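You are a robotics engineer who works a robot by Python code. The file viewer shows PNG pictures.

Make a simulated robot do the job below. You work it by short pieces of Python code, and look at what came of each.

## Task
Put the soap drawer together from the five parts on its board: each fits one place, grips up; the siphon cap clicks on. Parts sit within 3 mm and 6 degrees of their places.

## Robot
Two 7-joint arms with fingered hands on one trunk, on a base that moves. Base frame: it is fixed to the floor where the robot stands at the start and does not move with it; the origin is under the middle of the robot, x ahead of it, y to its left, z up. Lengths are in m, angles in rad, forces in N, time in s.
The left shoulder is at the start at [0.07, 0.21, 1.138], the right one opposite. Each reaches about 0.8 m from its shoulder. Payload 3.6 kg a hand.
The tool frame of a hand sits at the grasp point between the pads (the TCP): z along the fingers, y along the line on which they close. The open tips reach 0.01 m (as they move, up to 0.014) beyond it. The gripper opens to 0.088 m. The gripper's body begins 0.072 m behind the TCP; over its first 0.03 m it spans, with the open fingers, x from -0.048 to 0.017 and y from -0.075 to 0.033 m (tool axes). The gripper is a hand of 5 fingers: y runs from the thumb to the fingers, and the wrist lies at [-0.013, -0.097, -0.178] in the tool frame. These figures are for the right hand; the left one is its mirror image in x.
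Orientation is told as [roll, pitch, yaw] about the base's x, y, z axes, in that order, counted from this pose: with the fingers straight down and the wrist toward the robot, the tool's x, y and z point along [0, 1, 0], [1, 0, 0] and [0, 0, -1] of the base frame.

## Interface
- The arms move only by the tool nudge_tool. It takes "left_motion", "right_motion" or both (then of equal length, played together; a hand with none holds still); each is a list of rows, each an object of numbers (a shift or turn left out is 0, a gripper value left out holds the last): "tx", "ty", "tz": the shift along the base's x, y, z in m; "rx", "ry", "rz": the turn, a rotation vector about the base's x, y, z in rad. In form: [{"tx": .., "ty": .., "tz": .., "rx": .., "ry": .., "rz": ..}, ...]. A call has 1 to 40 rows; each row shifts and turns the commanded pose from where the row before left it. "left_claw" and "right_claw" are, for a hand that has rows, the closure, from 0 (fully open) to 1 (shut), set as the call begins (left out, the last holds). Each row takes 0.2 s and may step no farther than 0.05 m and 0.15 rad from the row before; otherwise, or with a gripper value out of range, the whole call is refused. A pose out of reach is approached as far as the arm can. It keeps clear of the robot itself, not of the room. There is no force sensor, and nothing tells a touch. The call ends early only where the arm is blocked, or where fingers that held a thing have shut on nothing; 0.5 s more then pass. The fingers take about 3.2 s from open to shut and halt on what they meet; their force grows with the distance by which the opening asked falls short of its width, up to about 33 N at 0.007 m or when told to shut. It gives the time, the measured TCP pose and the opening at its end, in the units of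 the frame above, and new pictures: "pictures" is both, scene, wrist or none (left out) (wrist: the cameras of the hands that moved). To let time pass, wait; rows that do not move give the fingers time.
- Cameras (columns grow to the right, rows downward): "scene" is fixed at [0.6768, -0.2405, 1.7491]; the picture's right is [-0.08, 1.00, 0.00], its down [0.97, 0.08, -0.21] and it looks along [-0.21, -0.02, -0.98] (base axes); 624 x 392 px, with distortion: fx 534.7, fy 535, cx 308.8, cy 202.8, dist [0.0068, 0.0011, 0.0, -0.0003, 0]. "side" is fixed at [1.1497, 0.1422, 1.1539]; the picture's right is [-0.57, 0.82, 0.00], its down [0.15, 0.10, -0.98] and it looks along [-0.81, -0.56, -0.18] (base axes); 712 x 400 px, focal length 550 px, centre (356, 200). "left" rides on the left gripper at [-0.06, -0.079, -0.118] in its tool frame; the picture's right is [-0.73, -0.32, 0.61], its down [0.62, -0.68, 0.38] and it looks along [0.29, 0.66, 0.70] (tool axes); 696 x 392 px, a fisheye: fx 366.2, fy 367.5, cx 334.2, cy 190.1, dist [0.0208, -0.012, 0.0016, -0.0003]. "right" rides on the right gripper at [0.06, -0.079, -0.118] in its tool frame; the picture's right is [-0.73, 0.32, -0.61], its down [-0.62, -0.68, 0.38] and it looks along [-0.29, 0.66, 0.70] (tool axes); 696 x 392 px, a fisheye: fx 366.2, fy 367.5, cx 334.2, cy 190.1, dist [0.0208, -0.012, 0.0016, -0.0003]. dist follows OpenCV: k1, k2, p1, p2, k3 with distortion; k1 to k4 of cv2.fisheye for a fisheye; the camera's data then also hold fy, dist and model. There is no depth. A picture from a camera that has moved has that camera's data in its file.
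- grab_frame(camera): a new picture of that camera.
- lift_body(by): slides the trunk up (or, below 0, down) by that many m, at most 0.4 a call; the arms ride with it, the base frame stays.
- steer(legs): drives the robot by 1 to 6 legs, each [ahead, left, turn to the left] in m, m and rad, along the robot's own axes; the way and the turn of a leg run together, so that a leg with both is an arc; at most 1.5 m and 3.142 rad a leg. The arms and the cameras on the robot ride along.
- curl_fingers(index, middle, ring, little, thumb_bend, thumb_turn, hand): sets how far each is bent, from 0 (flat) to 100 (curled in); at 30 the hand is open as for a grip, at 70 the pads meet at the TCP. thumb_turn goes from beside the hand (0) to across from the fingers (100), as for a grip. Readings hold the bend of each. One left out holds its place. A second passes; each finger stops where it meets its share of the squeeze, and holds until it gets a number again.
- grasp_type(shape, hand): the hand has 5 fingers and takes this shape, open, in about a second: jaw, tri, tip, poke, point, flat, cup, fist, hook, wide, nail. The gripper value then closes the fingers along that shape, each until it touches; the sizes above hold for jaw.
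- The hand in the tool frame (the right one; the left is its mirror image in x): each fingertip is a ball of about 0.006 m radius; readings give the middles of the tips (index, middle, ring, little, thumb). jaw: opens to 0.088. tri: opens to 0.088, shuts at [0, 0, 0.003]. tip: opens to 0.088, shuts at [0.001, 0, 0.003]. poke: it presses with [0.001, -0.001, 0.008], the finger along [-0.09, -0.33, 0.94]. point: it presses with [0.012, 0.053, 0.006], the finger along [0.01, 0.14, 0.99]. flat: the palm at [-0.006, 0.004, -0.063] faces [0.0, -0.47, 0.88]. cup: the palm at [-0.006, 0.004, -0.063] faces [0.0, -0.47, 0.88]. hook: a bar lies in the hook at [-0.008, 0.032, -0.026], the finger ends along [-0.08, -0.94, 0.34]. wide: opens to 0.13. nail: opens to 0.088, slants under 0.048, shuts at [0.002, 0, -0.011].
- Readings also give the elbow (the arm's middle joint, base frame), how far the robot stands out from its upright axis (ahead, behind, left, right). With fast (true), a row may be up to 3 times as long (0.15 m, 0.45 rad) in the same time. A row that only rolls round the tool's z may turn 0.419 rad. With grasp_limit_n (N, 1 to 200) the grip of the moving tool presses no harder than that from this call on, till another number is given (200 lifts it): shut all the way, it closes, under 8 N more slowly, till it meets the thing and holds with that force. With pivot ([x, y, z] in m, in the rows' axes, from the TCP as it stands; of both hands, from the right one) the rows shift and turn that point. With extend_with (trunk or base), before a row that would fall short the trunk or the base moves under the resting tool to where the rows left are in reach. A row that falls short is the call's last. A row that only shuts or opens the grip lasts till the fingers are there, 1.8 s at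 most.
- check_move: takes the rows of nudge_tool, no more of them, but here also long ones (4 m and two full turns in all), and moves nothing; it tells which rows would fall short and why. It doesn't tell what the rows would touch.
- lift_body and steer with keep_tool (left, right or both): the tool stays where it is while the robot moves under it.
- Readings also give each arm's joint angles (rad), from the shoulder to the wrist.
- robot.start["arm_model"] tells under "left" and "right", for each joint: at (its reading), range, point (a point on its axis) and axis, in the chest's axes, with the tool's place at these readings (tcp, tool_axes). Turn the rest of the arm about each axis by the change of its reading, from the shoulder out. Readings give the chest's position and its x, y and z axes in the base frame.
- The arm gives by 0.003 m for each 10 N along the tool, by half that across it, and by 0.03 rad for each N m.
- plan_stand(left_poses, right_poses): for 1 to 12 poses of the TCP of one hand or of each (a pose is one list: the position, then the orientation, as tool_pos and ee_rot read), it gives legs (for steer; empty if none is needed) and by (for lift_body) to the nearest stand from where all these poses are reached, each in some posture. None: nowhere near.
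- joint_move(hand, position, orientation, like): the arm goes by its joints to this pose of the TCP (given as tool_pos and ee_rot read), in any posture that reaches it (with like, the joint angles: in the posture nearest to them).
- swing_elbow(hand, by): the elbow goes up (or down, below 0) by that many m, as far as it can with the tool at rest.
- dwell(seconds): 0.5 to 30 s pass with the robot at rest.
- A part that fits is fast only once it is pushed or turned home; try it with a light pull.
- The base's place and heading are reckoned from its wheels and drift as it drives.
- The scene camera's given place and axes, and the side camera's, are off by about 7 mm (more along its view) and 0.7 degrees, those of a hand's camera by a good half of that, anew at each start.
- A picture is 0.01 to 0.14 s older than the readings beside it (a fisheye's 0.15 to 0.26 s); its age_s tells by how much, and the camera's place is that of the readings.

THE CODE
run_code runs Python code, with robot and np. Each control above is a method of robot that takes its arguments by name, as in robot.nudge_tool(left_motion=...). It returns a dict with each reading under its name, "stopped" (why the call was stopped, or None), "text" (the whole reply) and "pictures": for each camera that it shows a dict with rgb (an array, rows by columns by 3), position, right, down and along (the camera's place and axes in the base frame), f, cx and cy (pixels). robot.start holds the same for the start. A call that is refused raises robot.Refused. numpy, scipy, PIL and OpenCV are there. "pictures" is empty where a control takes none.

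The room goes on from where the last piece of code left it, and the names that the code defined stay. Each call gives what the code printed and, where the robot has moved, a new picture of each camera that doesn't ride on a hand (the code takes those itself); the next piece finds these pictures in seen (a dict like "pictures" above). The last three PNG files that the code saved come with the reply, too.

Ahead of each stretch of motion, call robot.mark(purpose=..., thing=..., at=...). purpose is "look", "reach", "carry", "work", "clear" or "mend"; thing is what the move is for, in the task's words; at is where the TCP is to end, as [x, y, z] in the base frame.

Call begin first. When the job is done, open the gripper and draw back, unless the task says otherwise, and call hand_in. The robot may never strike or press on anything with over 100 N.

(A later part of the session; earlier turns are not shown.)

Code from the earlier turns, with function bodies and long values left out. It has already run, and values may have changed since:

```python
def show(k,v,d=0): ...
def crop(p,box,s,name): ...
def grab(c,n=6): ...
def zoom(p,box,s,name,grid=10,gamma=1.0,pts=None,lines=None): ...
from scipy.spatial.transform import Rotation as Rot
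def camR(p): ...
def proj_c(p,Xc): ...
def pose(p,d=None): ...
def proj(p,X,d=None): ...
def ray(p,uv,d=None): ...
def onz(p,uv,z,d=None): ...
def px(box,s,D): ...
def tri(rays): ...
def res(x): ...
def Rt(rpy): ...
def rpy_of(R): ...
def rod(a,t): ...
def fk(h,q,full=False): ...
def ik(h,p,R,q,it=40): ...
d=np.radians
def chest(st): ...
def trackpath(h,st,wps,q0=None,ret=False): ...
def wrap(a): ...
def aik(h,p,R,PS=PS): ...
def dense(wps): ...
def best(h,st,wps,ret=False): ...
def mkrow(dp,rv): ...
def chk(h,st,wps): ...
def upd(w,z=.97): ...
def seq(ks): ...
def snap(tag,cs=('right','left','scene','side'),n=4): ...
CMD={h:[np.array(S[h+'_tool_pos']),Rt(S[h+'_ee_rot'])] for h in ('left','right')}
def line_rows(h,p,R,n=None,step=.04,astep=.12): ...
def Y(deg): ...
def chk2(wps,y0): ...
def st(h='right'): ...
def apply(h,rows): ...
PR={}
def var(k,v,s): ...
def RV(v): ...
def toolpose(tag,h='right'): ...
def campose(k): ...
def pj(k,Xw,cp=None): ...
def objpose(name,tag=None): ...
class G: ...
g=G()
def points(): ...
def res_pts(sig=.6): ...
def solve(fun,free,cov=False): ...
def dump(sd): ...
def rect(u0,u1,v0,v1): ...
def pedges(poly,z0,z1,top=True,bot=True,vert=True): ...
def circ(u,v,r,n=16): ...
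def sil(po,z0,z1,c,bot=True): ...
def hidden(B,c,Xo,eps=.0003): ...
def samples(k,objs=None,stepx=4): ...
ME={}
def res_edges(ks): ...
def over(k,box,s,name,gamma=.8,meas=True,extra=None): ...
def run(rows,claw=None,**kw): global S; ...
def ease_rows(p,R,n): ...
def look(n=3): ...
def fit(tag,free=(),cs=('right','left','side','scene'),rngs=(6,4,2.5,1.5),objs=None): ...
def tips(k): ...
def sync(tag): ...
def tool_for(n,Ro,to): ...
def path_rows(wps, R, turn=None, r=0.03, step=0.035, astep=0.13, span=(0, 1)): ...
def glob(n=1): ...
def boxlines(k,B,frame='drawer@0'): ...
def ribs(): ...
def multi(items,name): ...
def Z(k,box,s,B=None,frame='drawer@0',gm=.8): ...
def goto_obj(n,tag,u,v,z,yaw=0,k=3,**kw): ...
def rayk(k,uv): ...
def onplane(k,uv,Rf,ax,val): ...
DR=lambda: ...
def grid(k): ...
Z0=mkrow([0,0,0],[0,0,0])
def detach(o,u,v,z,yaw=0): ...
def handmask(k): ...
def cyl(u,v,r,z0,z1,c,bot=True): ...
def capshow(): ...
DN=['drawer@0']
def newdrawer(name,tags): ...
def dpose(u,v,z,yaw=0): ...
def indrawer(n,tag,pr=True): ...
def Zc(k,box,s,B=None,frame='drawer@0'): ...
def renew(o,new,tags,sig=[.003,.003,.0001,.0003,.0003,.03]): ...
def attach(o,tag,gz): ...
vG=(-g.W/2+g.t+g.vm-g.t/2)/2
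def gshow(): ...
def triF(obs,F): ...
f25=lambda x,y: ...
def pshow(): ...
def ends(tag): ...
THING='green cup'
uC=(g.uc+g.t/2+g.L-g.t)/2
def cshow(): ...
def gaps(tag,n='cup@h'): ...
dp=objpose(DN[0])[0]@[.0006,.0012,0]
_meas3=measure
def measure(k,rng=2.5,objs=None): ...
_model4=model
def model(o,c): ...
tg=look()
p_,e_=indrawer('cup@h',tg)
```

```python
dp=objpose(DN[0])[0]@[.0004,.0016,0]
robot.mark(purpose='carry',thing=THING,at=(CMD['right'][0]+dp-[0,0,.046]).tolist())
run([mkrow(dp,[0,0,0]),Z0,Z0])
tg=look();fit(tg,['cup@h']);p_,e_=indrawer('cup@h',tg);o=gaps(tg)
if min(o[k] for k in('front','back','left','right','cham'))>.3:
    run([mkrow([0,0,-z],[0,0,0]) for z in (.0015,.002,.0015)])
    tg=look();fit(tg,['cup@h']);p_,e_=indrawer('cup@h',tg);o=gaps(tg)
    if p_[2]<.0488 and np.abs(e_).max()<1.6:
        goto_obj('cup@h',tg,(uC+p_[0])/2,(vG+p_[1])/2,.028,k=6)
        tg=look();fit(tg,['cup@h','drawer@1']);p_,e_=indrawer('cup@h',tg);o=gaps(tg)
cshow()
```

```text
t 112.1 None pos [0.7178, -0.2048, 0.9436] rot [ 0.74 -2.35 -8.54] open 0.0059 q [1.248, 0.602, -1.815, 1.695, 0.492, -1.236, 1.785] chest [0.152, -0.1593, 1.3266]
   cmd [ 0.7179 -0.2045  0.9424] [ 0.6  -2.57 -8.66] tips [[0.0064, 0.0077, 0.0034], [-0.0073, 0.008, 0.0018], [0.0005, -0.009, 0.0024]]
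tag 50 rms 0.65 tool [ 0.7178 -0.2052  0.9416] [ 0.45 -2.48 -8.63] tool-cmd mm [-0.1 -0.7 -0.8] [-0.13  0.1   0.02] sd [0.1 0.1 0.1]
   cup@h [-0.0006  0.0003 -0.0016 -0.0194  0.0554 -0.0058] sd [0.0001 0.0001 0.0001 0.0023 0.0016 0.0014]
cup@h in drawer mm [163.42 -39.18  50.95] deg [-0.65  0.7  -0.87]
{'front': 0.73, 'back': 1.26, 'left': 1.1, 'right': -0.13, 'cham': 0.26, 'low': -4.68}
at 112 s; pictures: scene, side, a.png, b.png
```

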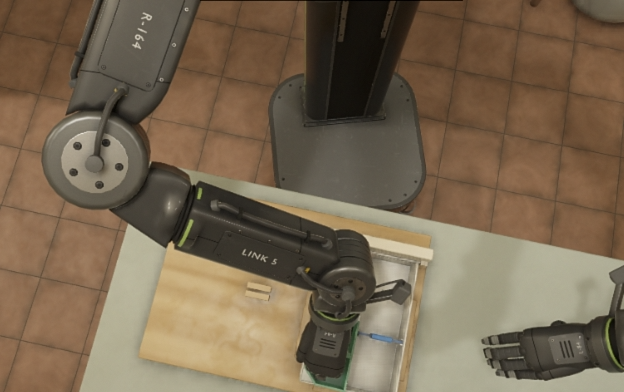

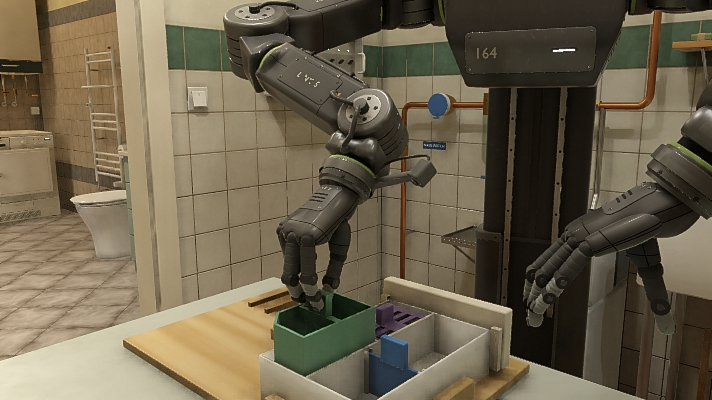

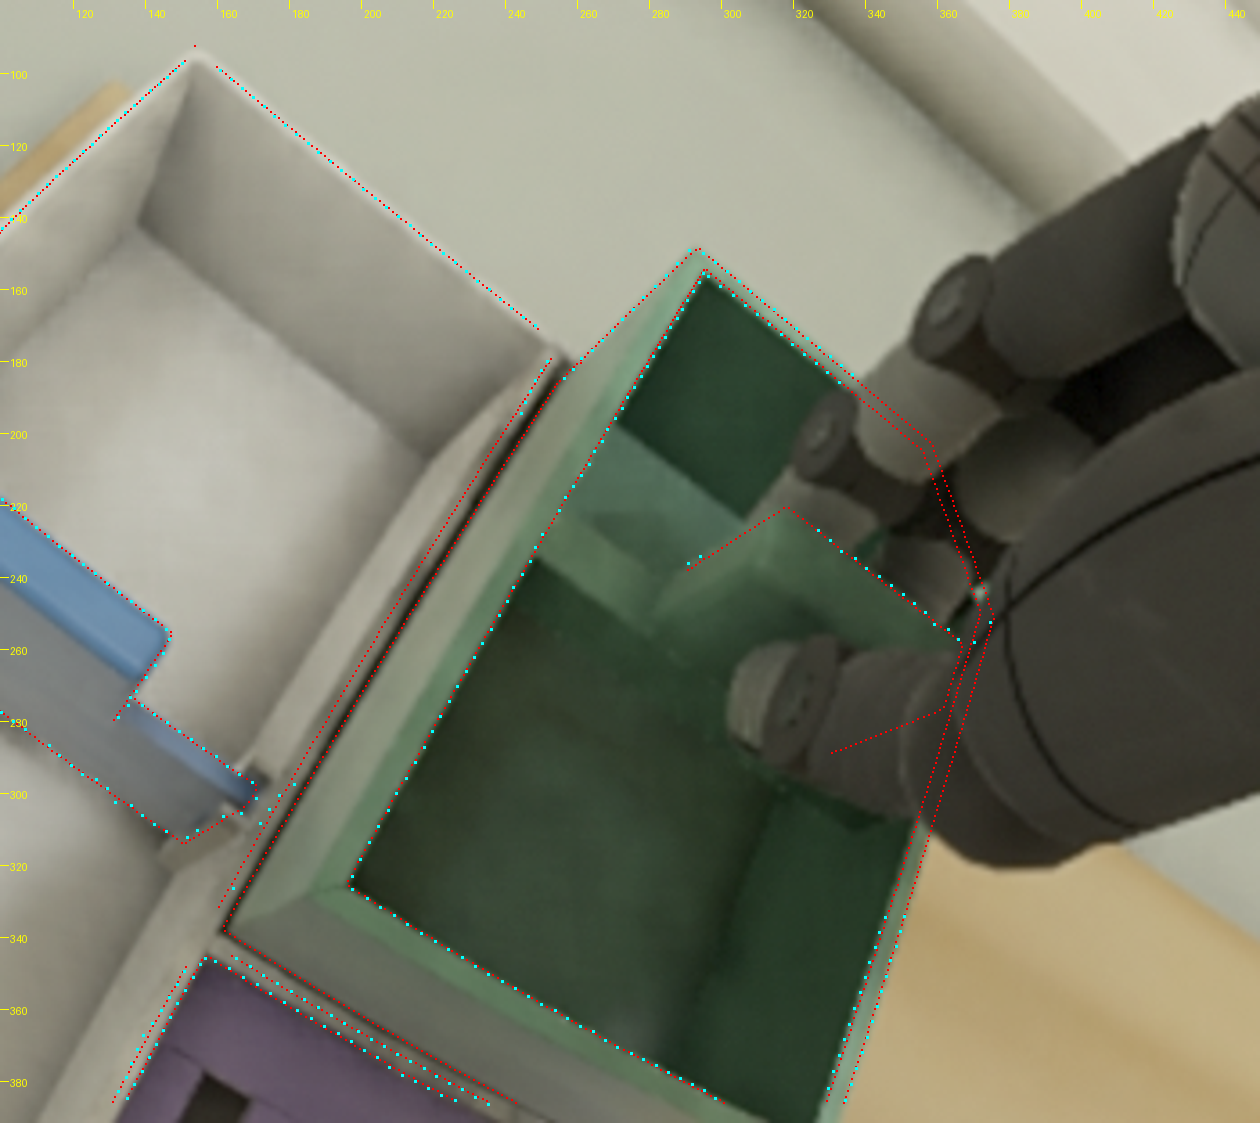

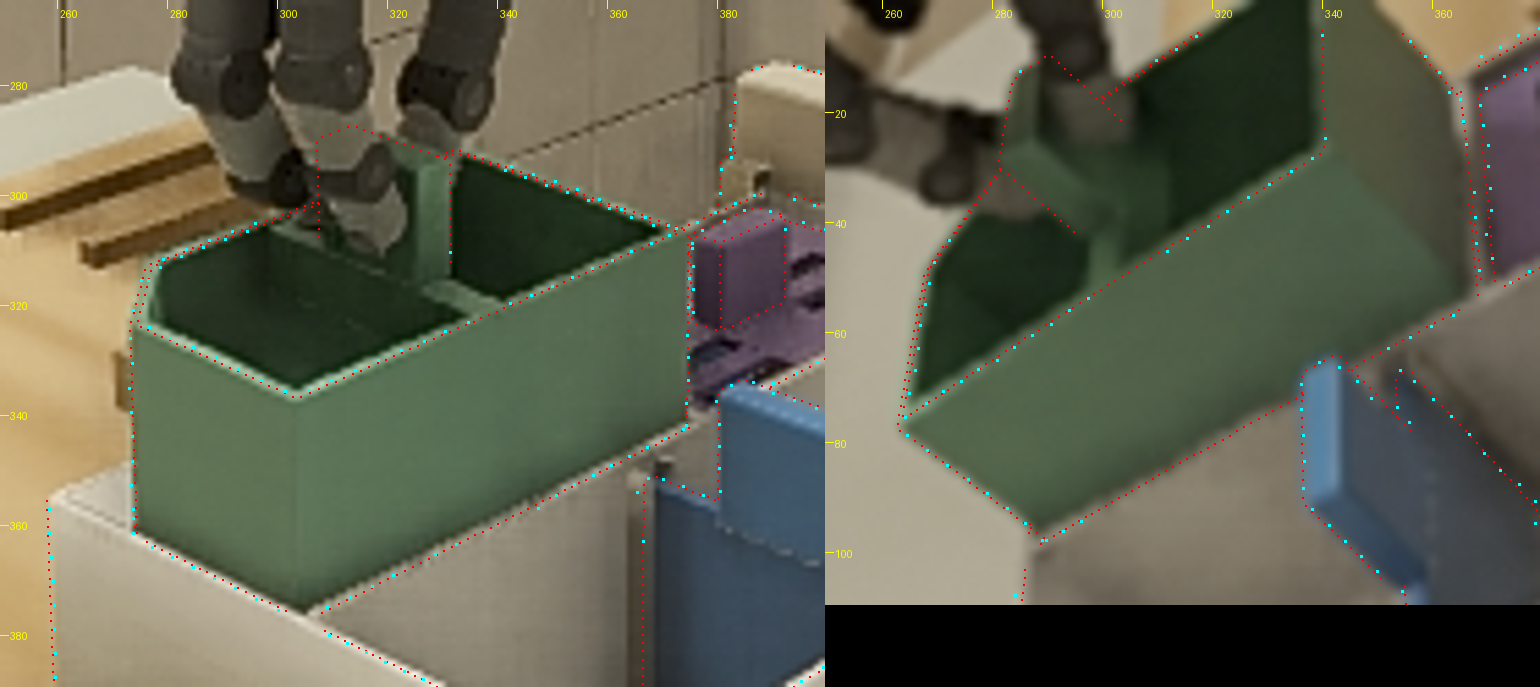

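```python
run([mkrow([0,.0001,-.001],[0,0,d(.35)])]+[mkrow([0,0,-z],[0,0,0]) for z in (.002,.002)])
tg=look();fit(tg,['cup@h']);p_,e_=indrawer('cup@h',tg);o=gaps(tg)
if p_[2]<.0488 and np.abs(e_).max()<1.6:
    goto_obj('cup@h',tg,(uC+p_[0])/2,(vG+p_[1])/2,.032,k=5)
    tg=look();fit(tg,['cup@h','drawer@1']);p_,e_=indrawer('cup@h',tg);o=gaps(tg)
    if p_[2]<.0345 and np.abs(e_).max()<1.8:
        goto_obj('cup@h',tg,(uC+p_[0])/2,(vG+p_[1])/2,.005,k=7)
        tg=look();fit(tg,['cup@h','drawer@1']);p_,e_=indrawer('cup@h',tg);o=gaps(tg)
cshow()
```

```text
t 113.1 None pos [0.7183, -0.2033, 0.9407] rot [ 0.74 -2.52 -8.59] open 0.006 q [1.239, 0.6, -1.815, 1.689, 0.483, -1.23, 1.787] chest [0.1514, -0.1578, 1.3264]
   cmd [ 0.7179 -0.2044  0.9374] [ 0.6  -2.57 -8.31] tips [[0.0064, 0.0077, 0.0034], [-0.0073, 0.008, 0.0018], [0.0005, -0.009, 0.0024]]
tag 51 rms 0.66 tool [ 0.7174 -0.2034  0.9394] [ 0.56 -2.6  -8.55] tool-cmd mm [-0.5  1.   2. ] [-0.04 -0.03 -0.24] sd [0.1 0.1 0.1]
   cup@h [-0.0006  0.0005 -0.0012 -0.06    0.0453 -0.0027] sd [0.0001 0.0001 0.0001 0.0023 0.0016 0.0014]
cup@h in drawer mm [163.51 -39.5   49.13] deg [-2.87  0.   -0.66]
{'front': 0.93, 'back': 1.28, 'left': 1.64, 'right': -0.29, 'cham': 0.07, 'low': -7.14}
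at 113 s; pictures: scene, side, a.png, b.png
```

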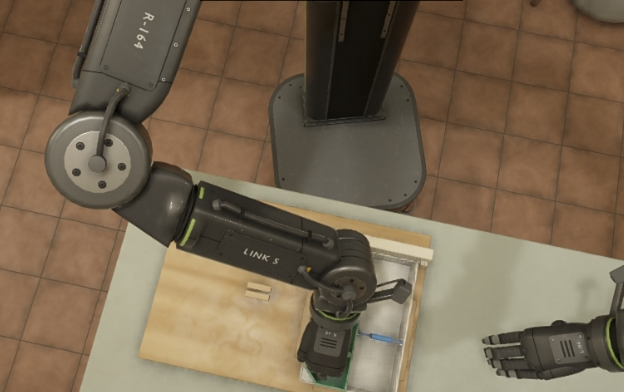

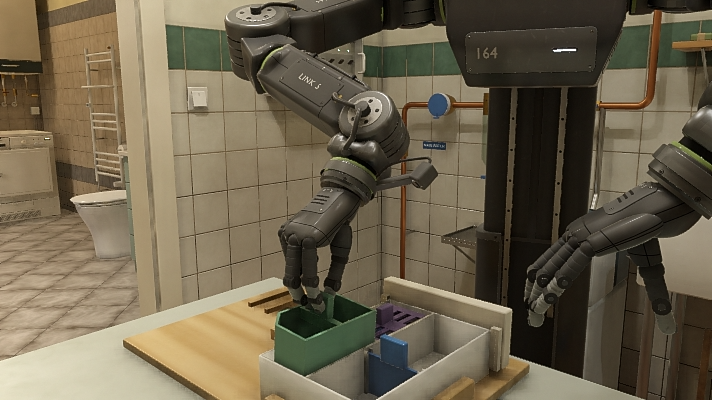

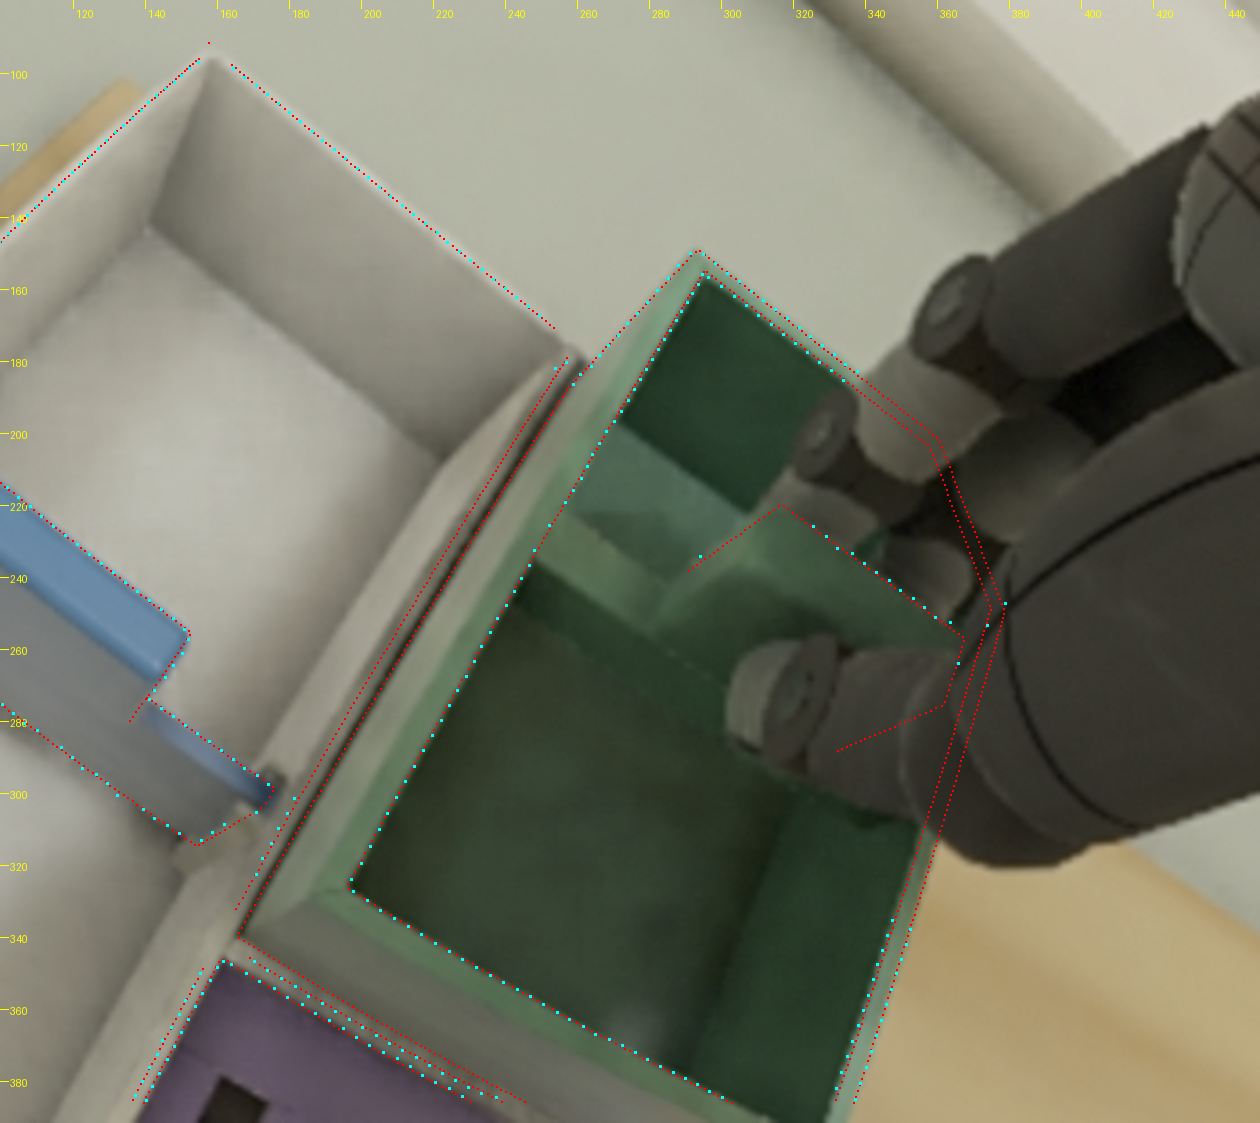

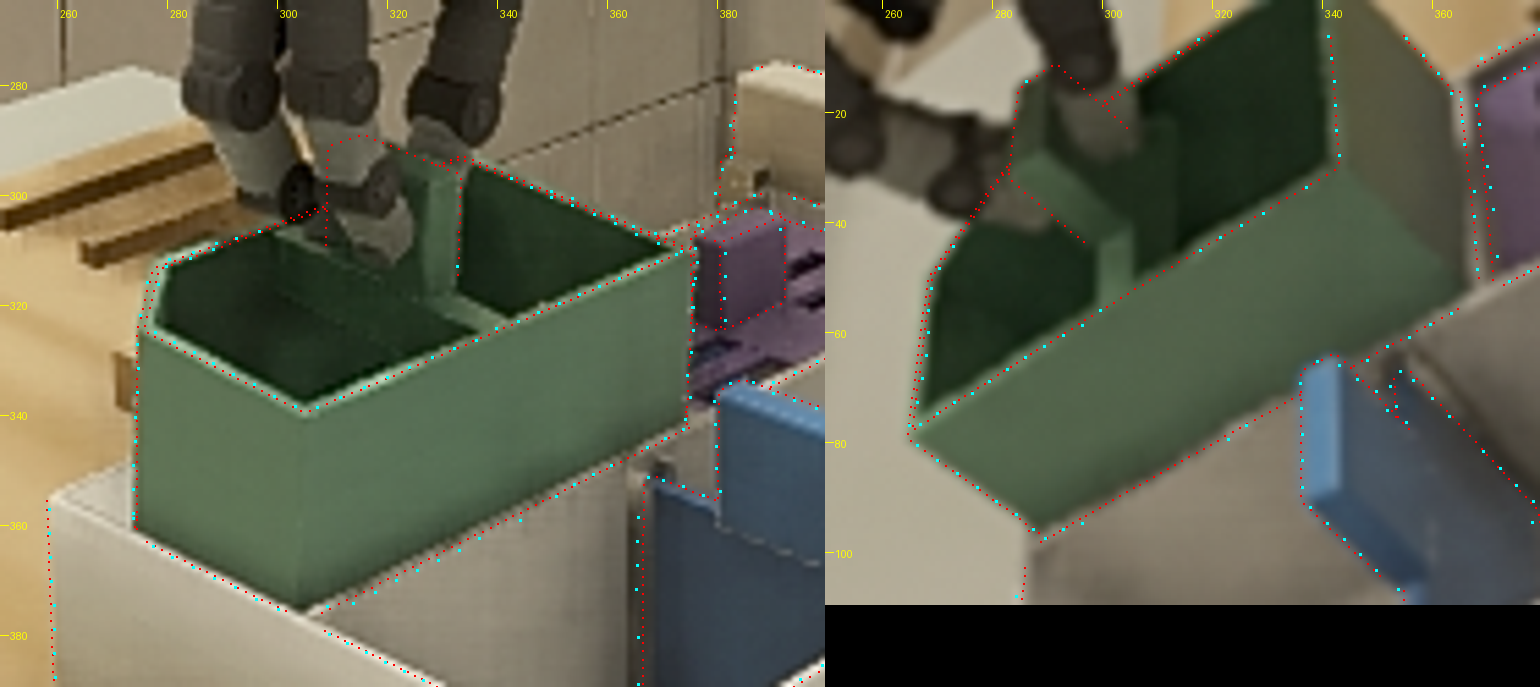

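```python
p,R=tool_for('cup@h',*dpose(uC-.0001,vG,.0535));dp=p-CMD['right'][0];rv=Rot.from_matrix(R@CMD['right'][1].T).as_rotvec();print(dp*1e3,np.degrees(rv))
robot.mark(purpose='mend',thing=THING,at=p.tolist())
run([mkrow(dp*[0,0,.45],rv*0),mkrow(dp*[.3,.3,.35],rv*.3),mkrow(dp*[.4,.4,.2],rv*.4),mkrow(dp*[.3,.3,0],rv*.3),Z0,Z0])
tg=look();fit(tg,['cup@h']);fit(tg,['cup@h','drawer@1'],rngs=(1.5,));p_,e_=indrawer('cup@h',tg);o=gaps(tg);cshow()
```

```text
[-0.7285 -0.8414  6.3706] [ 2.7995 -0.4461  0.4148]
t 114.4 None pos [0.7177, -0.2047, 0.9445] rot [ 3.5  -2.46 -8.14] open 0.0043 q [1.232, 0.637, -1.801, 1.721, 0.464, -1.192, 1.803] chest [0.1527, -0.1594, 1.3264]
   cmd [ 0.7172 -0.2052  0.9438] [ 3.43 -2.61 -8.03] tips [[0.0064, 0.0077, 0.0034], [-0.0073, 0.008, 0.0018], [0.0001, -0.0098, 0.0027]]
tag 52 rms 0.67 tool [ 0.7173 -0.2047  0.9427] [ 3.39 -2.6  -8.16] tool-cmd mm [ 0.   0.5 -1. ] [-0.05  0.02 -0.14] sd [0.1 0.1 0.1]
   cup@h [-0.0008 -0.0001 -0.002  -0.0409  0.0006  0.0055] sd [0.0001 0.0001 0.0001 0.0022 0.0016 0.0014]
tag 52 rms 0.66 tool [ 0.7173 -0.2047  0.9428] [ 3.37 -2.62 -8.15] tool-cmd mm [ 0.1  0.5 -1. ] [-0.07  0.   -0.12] sd [0.1 0.1 0.1]
   cup@h [-0.0008 -0.0001 -0.002  -0.0407  0.0007  0.0054] sd [0.0001 0.0001 0.0001 0.0022 0.0016 0.0014]
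   drawer@1 [ 0.5603 -0.1437  0.0001  0.0001 -0.0002 -0.1411] sd [0.0001 0.0002 0.0001 0.0003 0.0003 0.0011]
cup@h in drawer mm [165.93 -37.31  51.63] deg [ 1.02 -2.59  0.25]
{'front': 3.61, 'back': -0.79, 'left': -0.21, 'right': 2.01, 'cham': 0.21, 'low': -5.9}
at 114 s; pictures: scene, side, a.png, b.png
```

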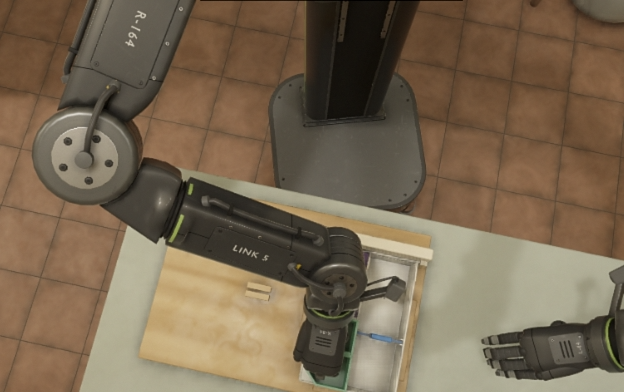

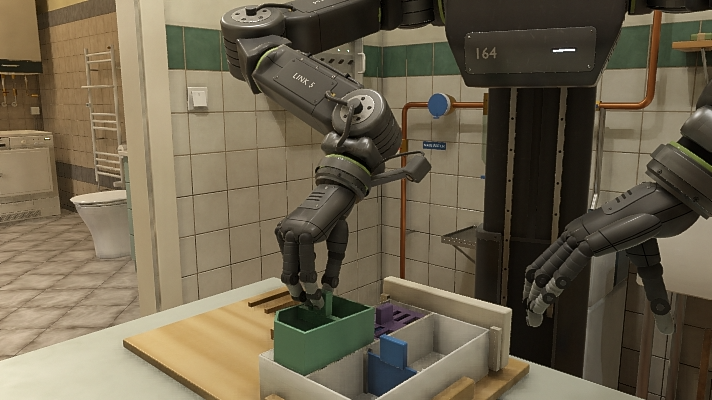

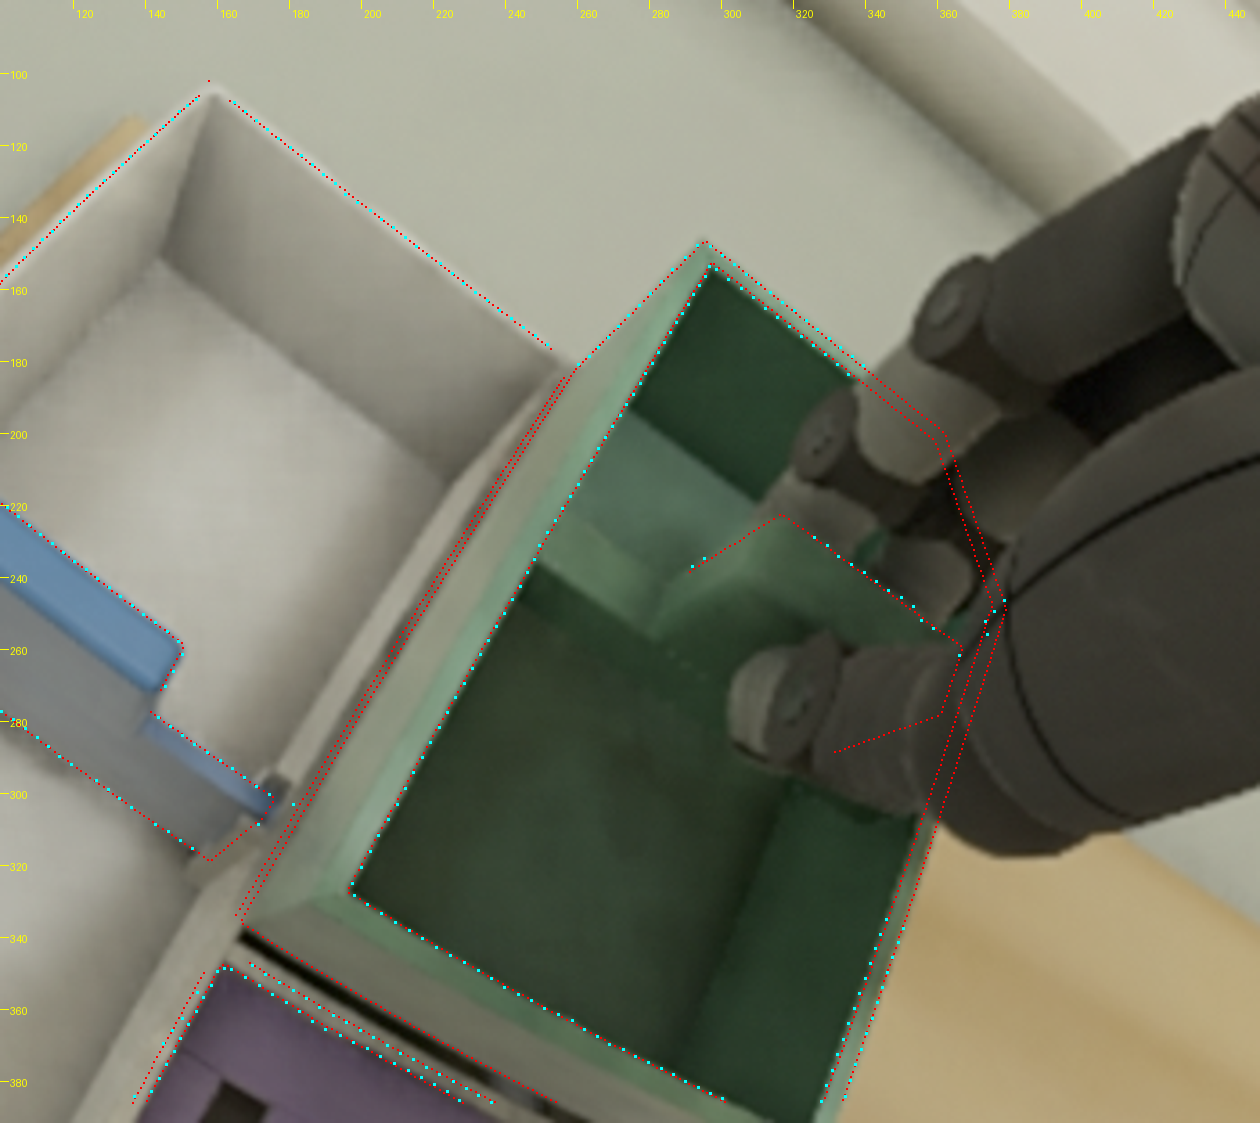

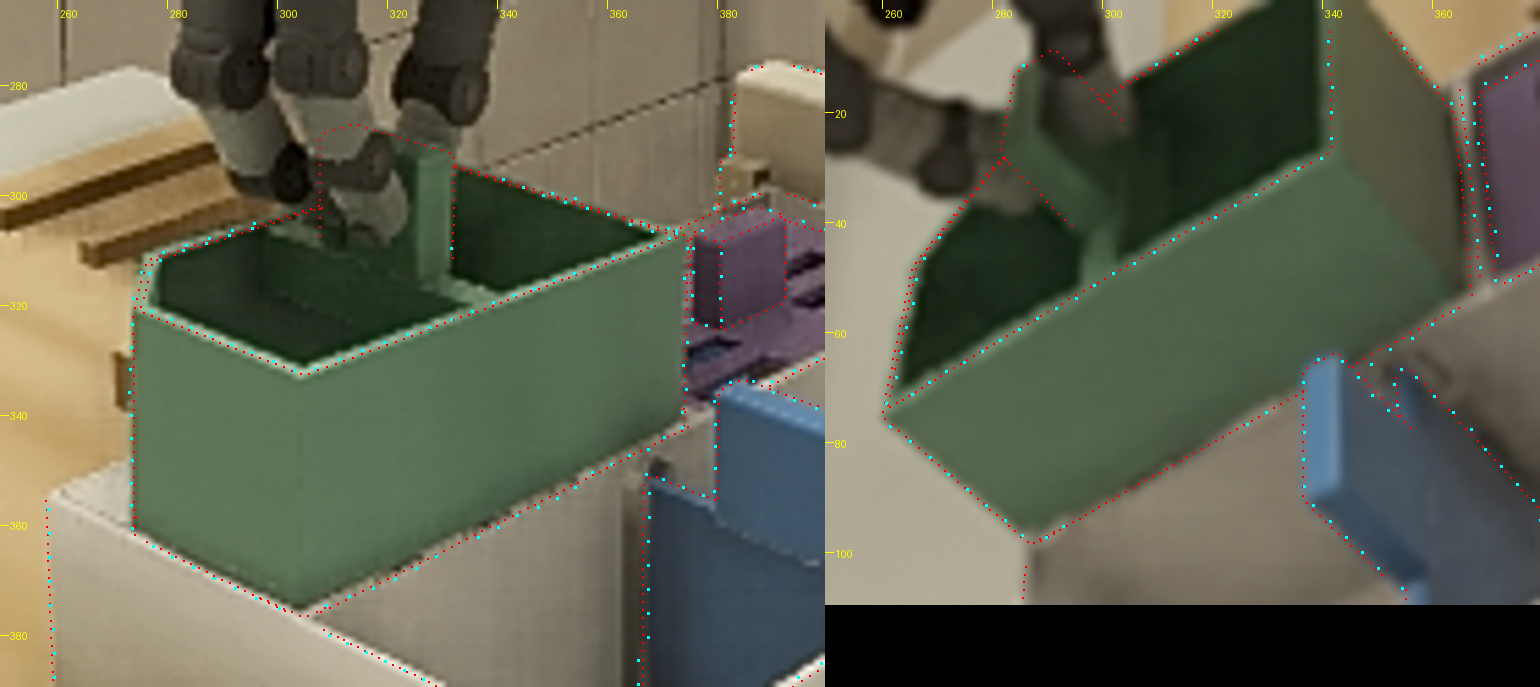

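```python
cm=[x.copy() for x in CMD['right']];sync(tg)
p,R=tool_for('cup@h',*dpose(uC,vG+.0002,.0515));dp=p-CMD['right'][0];rv=Rot.from_matrix(R@CMD['right'][1].T).as_rotvec();print(dp*1e3,np.degrees(rv))
robot.mark(purpose='mend',thing=THING,at=p.tolist())
run([mkrow(dp*.5,rv*.5)]*2+[Z0])
tg=look();fit(tg,['cup@h']);p_,e_=indrawer('cup@h',tg);o=gaps(tg)
def cup_down():
    global tg,p_,e_,o
    robot.mark(purpose='carry',thing=THING,at=(CMD['right'][0]-[0,0,p_[2]-.005]).tolist())
    z0=p_[2];run([mkrow([0,0,-z],[0,0,0]) for z in (.0015,.0025,.002)])
    tg=look();fit(tg,['cup@h']);p_,e_=indrawer('cup@h',tg);o=gaps(tg)
    if p_[2]<z0-.004 and np.abs(e_).max()<1.4:
        goto_obj('cup@h',tg,(uC+p_[0])/2,(vG+p_[1])/2,.034,k=4)
        tg=look();fit(tg,['cup@h']);p_,e_=indrawer('cup@h',tg);o=gaps(tg)
        if p_[2]<.0365 and np.abs(e_).max()<1.8:
            goto_obj('cup@h',tg,(uC+p_[0])/2,(vG+p_[1])/2,.005,k=7)
            tg=look();fit(tg,['cup@h','drawer@1']);p_,e_=indrawer('cup@h',tg);o=gaps(tg)
if min(o[k] for k in('front','back','left','right','cham'))>.45: cup_down()
cshow()
```

```text
[ 0.4243  0.0873 -0.0975] [-0.6493  2.7019 -0.2715]
t 115.5 None pos [0.7182, -0.2046, 0.9443] rot [ 2.52  0.23 -8.14] open 0.0045 q [1.244, 0.627, -1.792, 1.693, 0.539, -1.187, 1.751] chest [0.1527, -0.1593, 1.3265]
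   cmd [ 0.7177 -0.2047  0.9427] [ 2.33 -0.04 -8.39] tips [[0.0064, 0.0077, 0.0034], [-0.0073, 0.008, 0.0018], [-0.0001, -0.0086, 0.0027]]
tag 53 rms 0.66 tool [ 0.7178 -0.2046  0.9425] [ 2.41 -0.13 -8.14] tool-cmd mm [ 0.1  0.  -0.2] [ 0.06 -0.09  0.25] sd [0.1 0.1 0.1]
   cup@h [-0.0008 -0.0001 -0.002  -0.0268 -0.0146 -0.0007] sd [0.0001 0.0001 0.0001 0.0023 0.0016 0.0014]
cup@h in drawer mm [164.75 -37.28  51.3 ] deg [ 0.87 -0.95 -0.12]
{'front': 2.49, 'back': 0.36, 'left': -0.14, 'right': 2.19, 'cham': 1.01, 'low': -4.68}
at 115 s; pictures: scene, side, a.png, b.png
```

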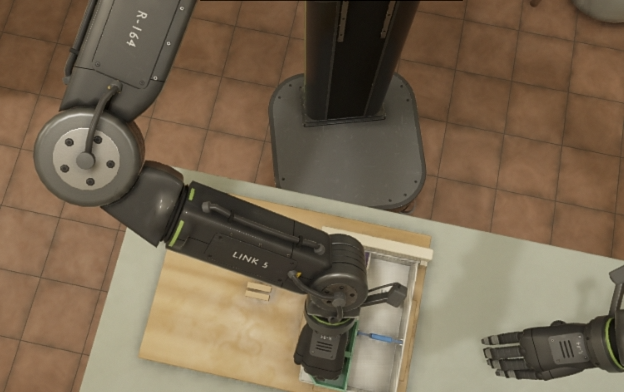

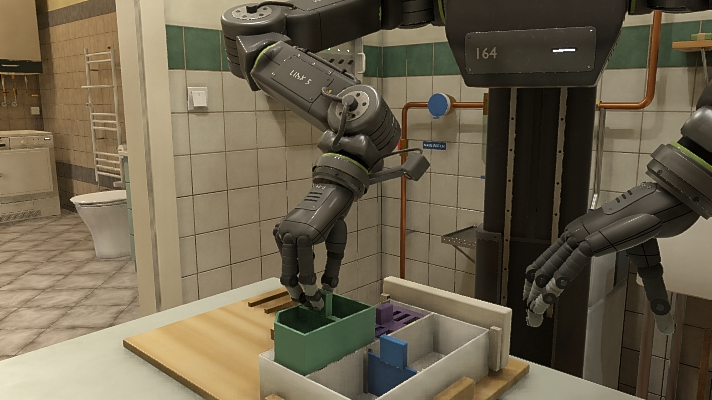

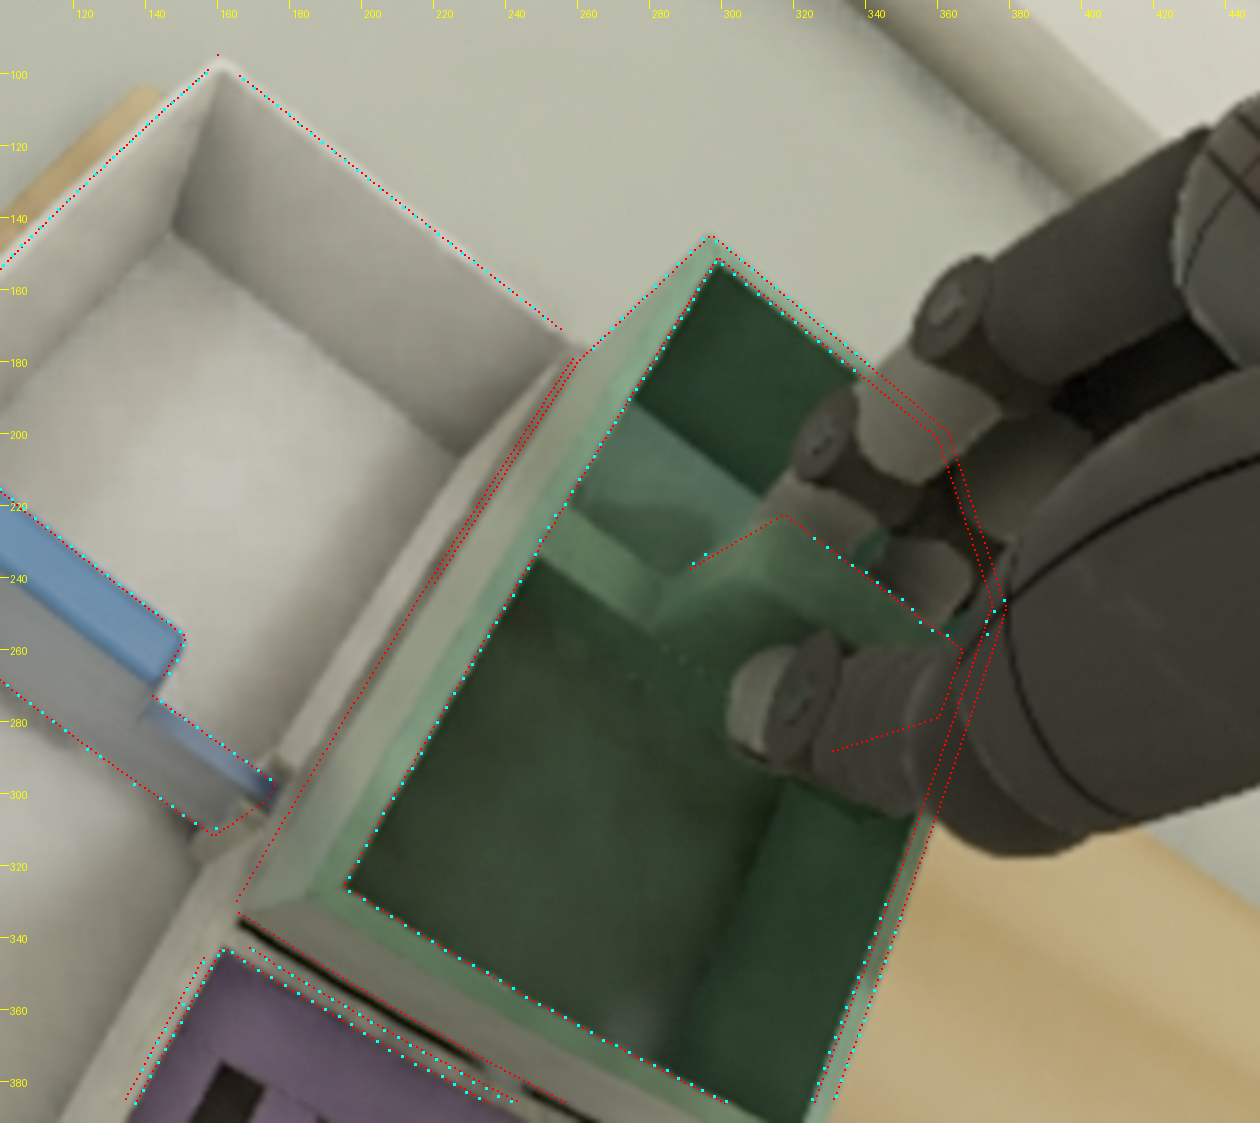

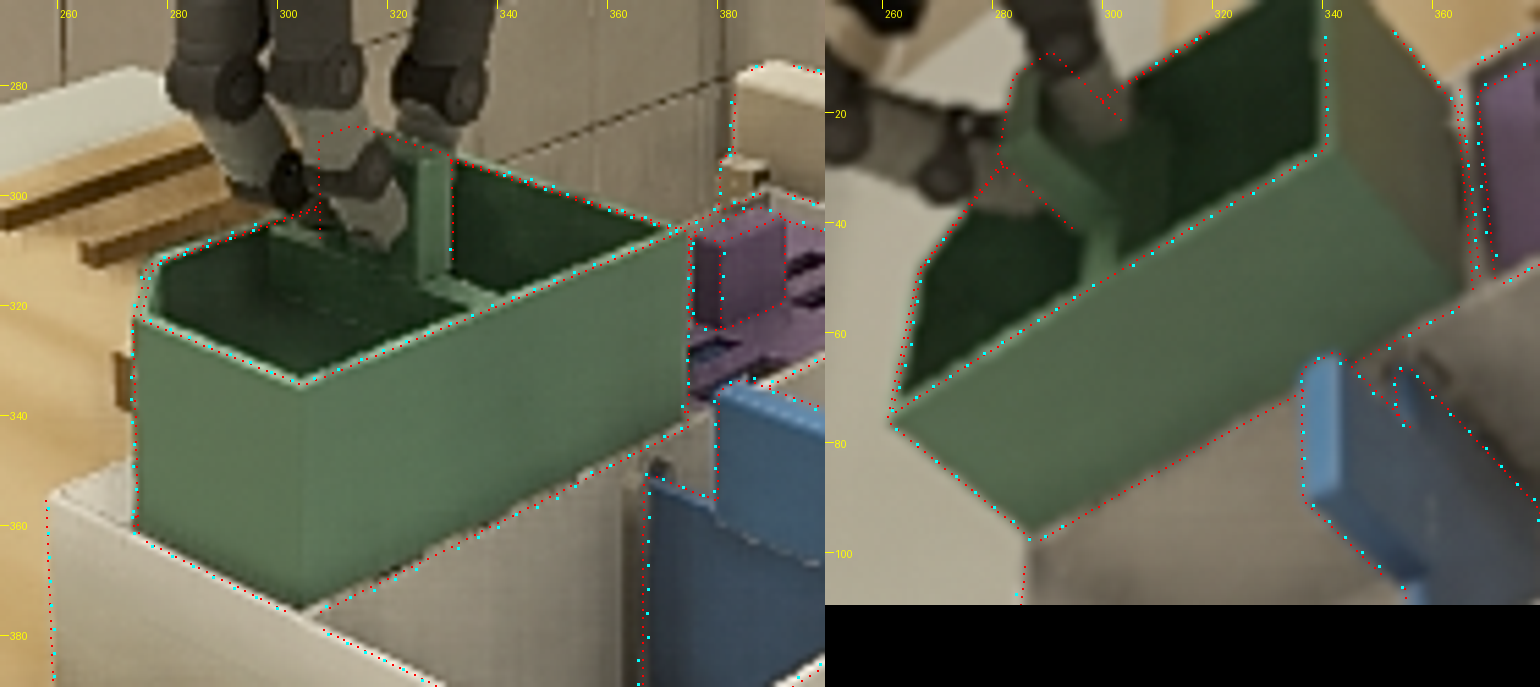

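```python
dp=objpose(DN[0])[0]@[-.0008,-.0009,.0012]
robot.mark(purpose='mend',thing=THING,at=(CMD['right'][0]+dp).tolist())
run([mkrow(dp,[d(-.2),d(.2),0]),Z0,Z0])
tg=look();fit(tg,['cup@h']);p_,e_=indrawer('cup@h',tg);o=gaps(tg)
if min(o[k] for k in('front','back','left','right','cham'))>.45: cup_down()
cshow()
```

```text
t 116.1 None pos [0.7184, -0.2054, 0.9442] rot [ 2.52  0.23 -8.14] open 0.0048 q [1.244, 0.628, -1.791, 1.7, 0.541, -1.19, 1.752] chest [0.1527, -0.1592, 1.3265]
   cmd [ 0.7168 -0.2054  0.9439] [ 2.11  0.13 -8.39] tips [[0.0064, 0.0077, 0.0034], [-0.0073, 0.008, 0.0018], [-0.0001, -0.0086, 0.0027]]
tag 54 rms 0.72 tool [ 0.7168 -0.2044  0.943 ] [ 2.31  0.13 -8.1 ] tool-cmd mm [ 0.1  1.  -0.9] [ 0.2  -0.03  0.3 ] sd [0.1 0.1 0.1]
   cup@h [-0.0008  0.0002 -0.0016 -0.0242 -0.002  -0.0017] sd [0.0001 0.0001 0.0001 0.0023 0.0016 0.0014]
cup@h in drawer mm [162.77 -36.94  52.23] deg [ 0.93  0.03 -0.11]
{'front': 0.5, 'back': 2.33, 'left': -0.46, 'right': 2.53, 'cham': 2.65, 'low': -2.95}
at 116 s; pictures: scene, side, a.png, b.png
```

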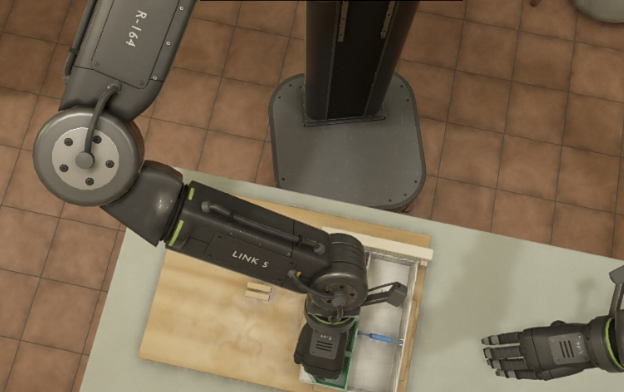

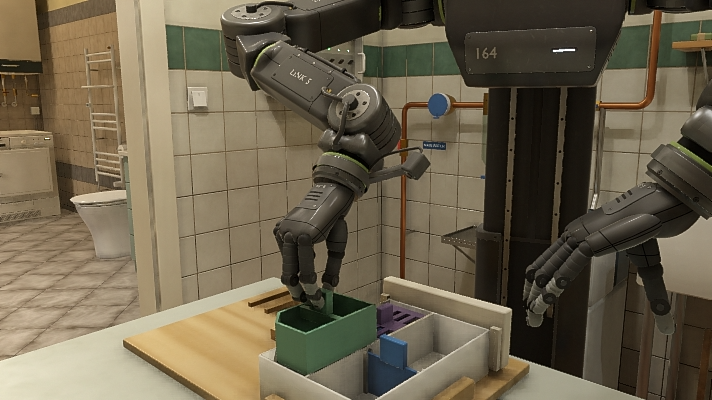

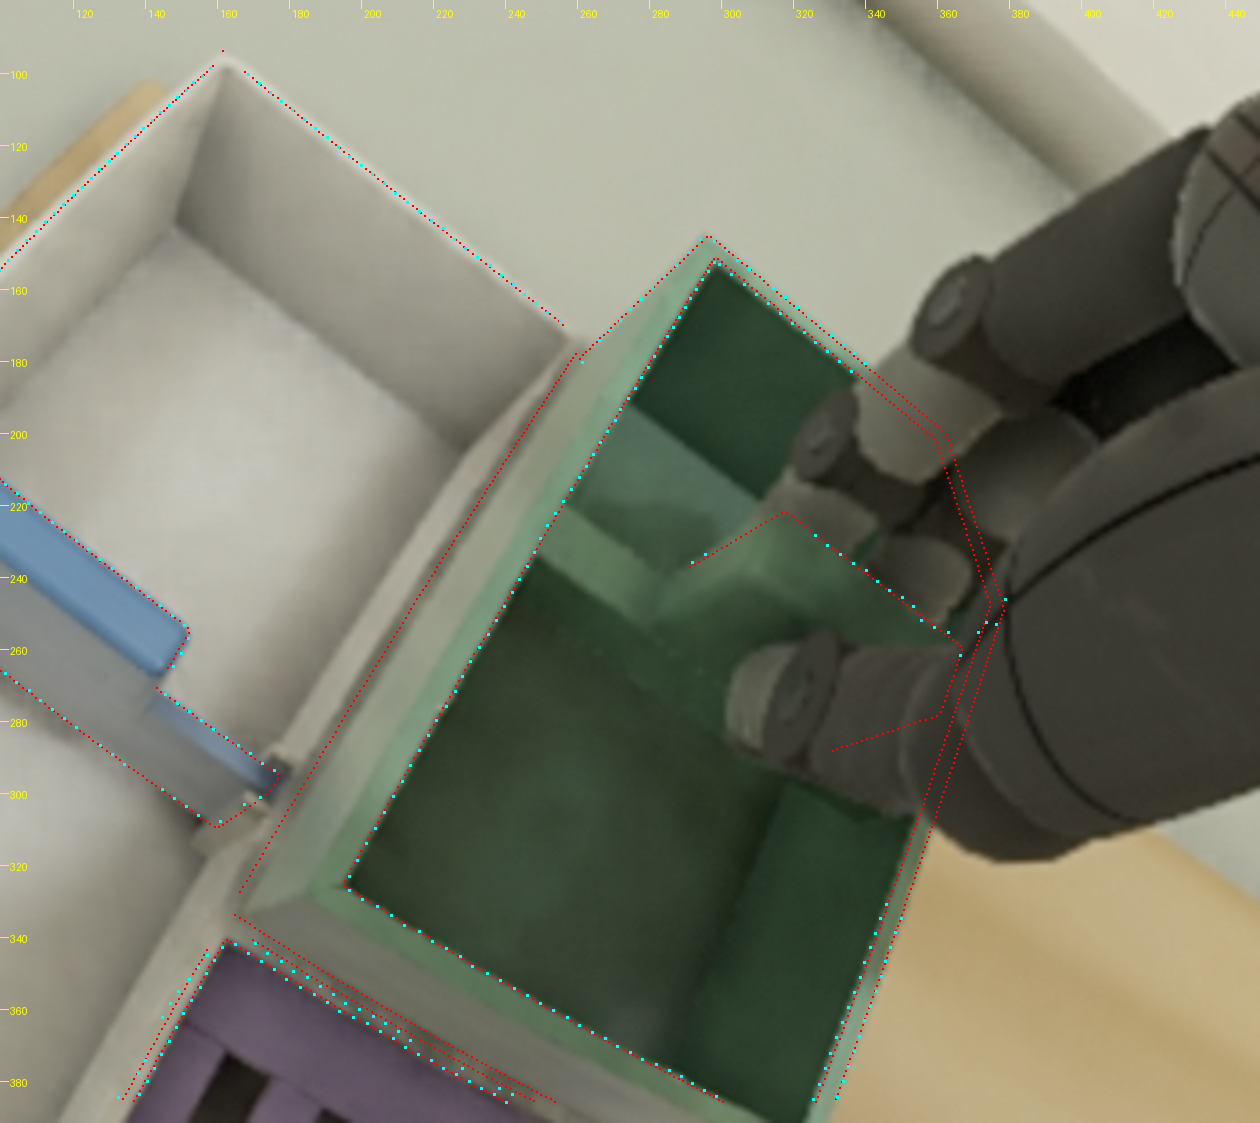

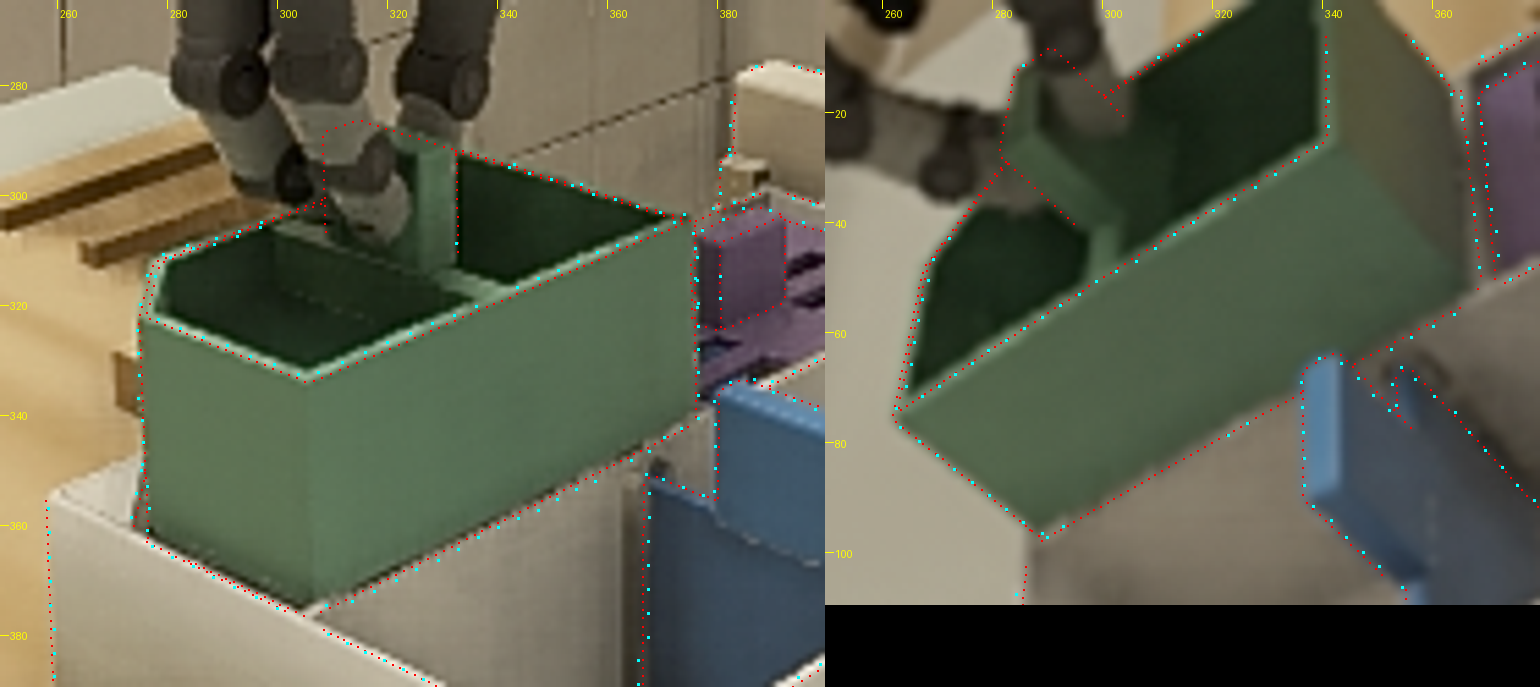

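```python
dp=objpose(DN[0])[0]@[.0006,-.0005,0]
robot.mark(purpose='carry',thing=THING,at=(CMD['right'][0]+dp-[0,0,.047]).tolist())
run([mkrow(dp,[0,0,0])]+[mkrow([0,0,-z],[0,0,0]) for z in (.001,.0015,.002,.002)])
tg=look();fit(tg,['cup@h']);p_,e_=indrawer('cup@h',tg);o=gaps(tg)
if p_[2]<.0485 and np.abs(e_).max()<1.5:
    goto_obj('cup@h',tg,(uC+p_[0])/2,(vG+p_[1])/2,.034,k=4)
    tg=look();fit(tg,['cup@h']);p_,e_=indrawer('cup@h',tg);o=gaps(tg)
    if p_[2]<.0365 and np.abs(e_).max()<1.8:
        goto_obj('cup@h',tg,(uC+p_[0])/2,(vG+p_[1])/2,.005,k=7)
        tg=look();fit(tg,['cup@h','drawer@1']);p_,e_=indrawer('cup@h',tg);o=gaps(tg)
cshow()
```

```text
t 117.5 None pos [0.7171, -0.2074, 0.941] rot [ 2.81  0.11 -8.08] open 0.0048 q [1.234, 0.628, -1.791, 1.688, 0.531, -1.18, 1.752] chest [0.1522, -0.1599, 1.3265]
   cmd [ 0.7173 -0.206   0.9374] [ 2.11  0.13 -8.39] tips [[0.0064, 0.0077, 0.0034], [-0.0073, 0.008, 0.0018], [-0.0001, -0.009, 0.0026]]
tag 55 rms 0.58 tool [ 0.7176 -0.2071  0.9396] [ 2.57  0.07 -8.25] tool-cmd mm [ 0.3 -1.1  2.2] [ 0.45 -0.13  0.14] sd [0.1 0.1 0.1]
   cup@h [-0.0006  0.0002 -0.0013  0.045   0.0022  0.0022] sd [0.0001 0.0001 0.0001 0.0022 0.0016 0.0014]
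cup@h in drawer mm [163.88 -35.35  49.36] deg [ 5.15  0.2  -0.03]
{'front': 1.65, 'back': 1.25, 'left': -1.85, 'right': 4.3, 'cham': 3.07, 'low': -8.32}
at 118 s; pictures: scene, side, a.png, b.png
```

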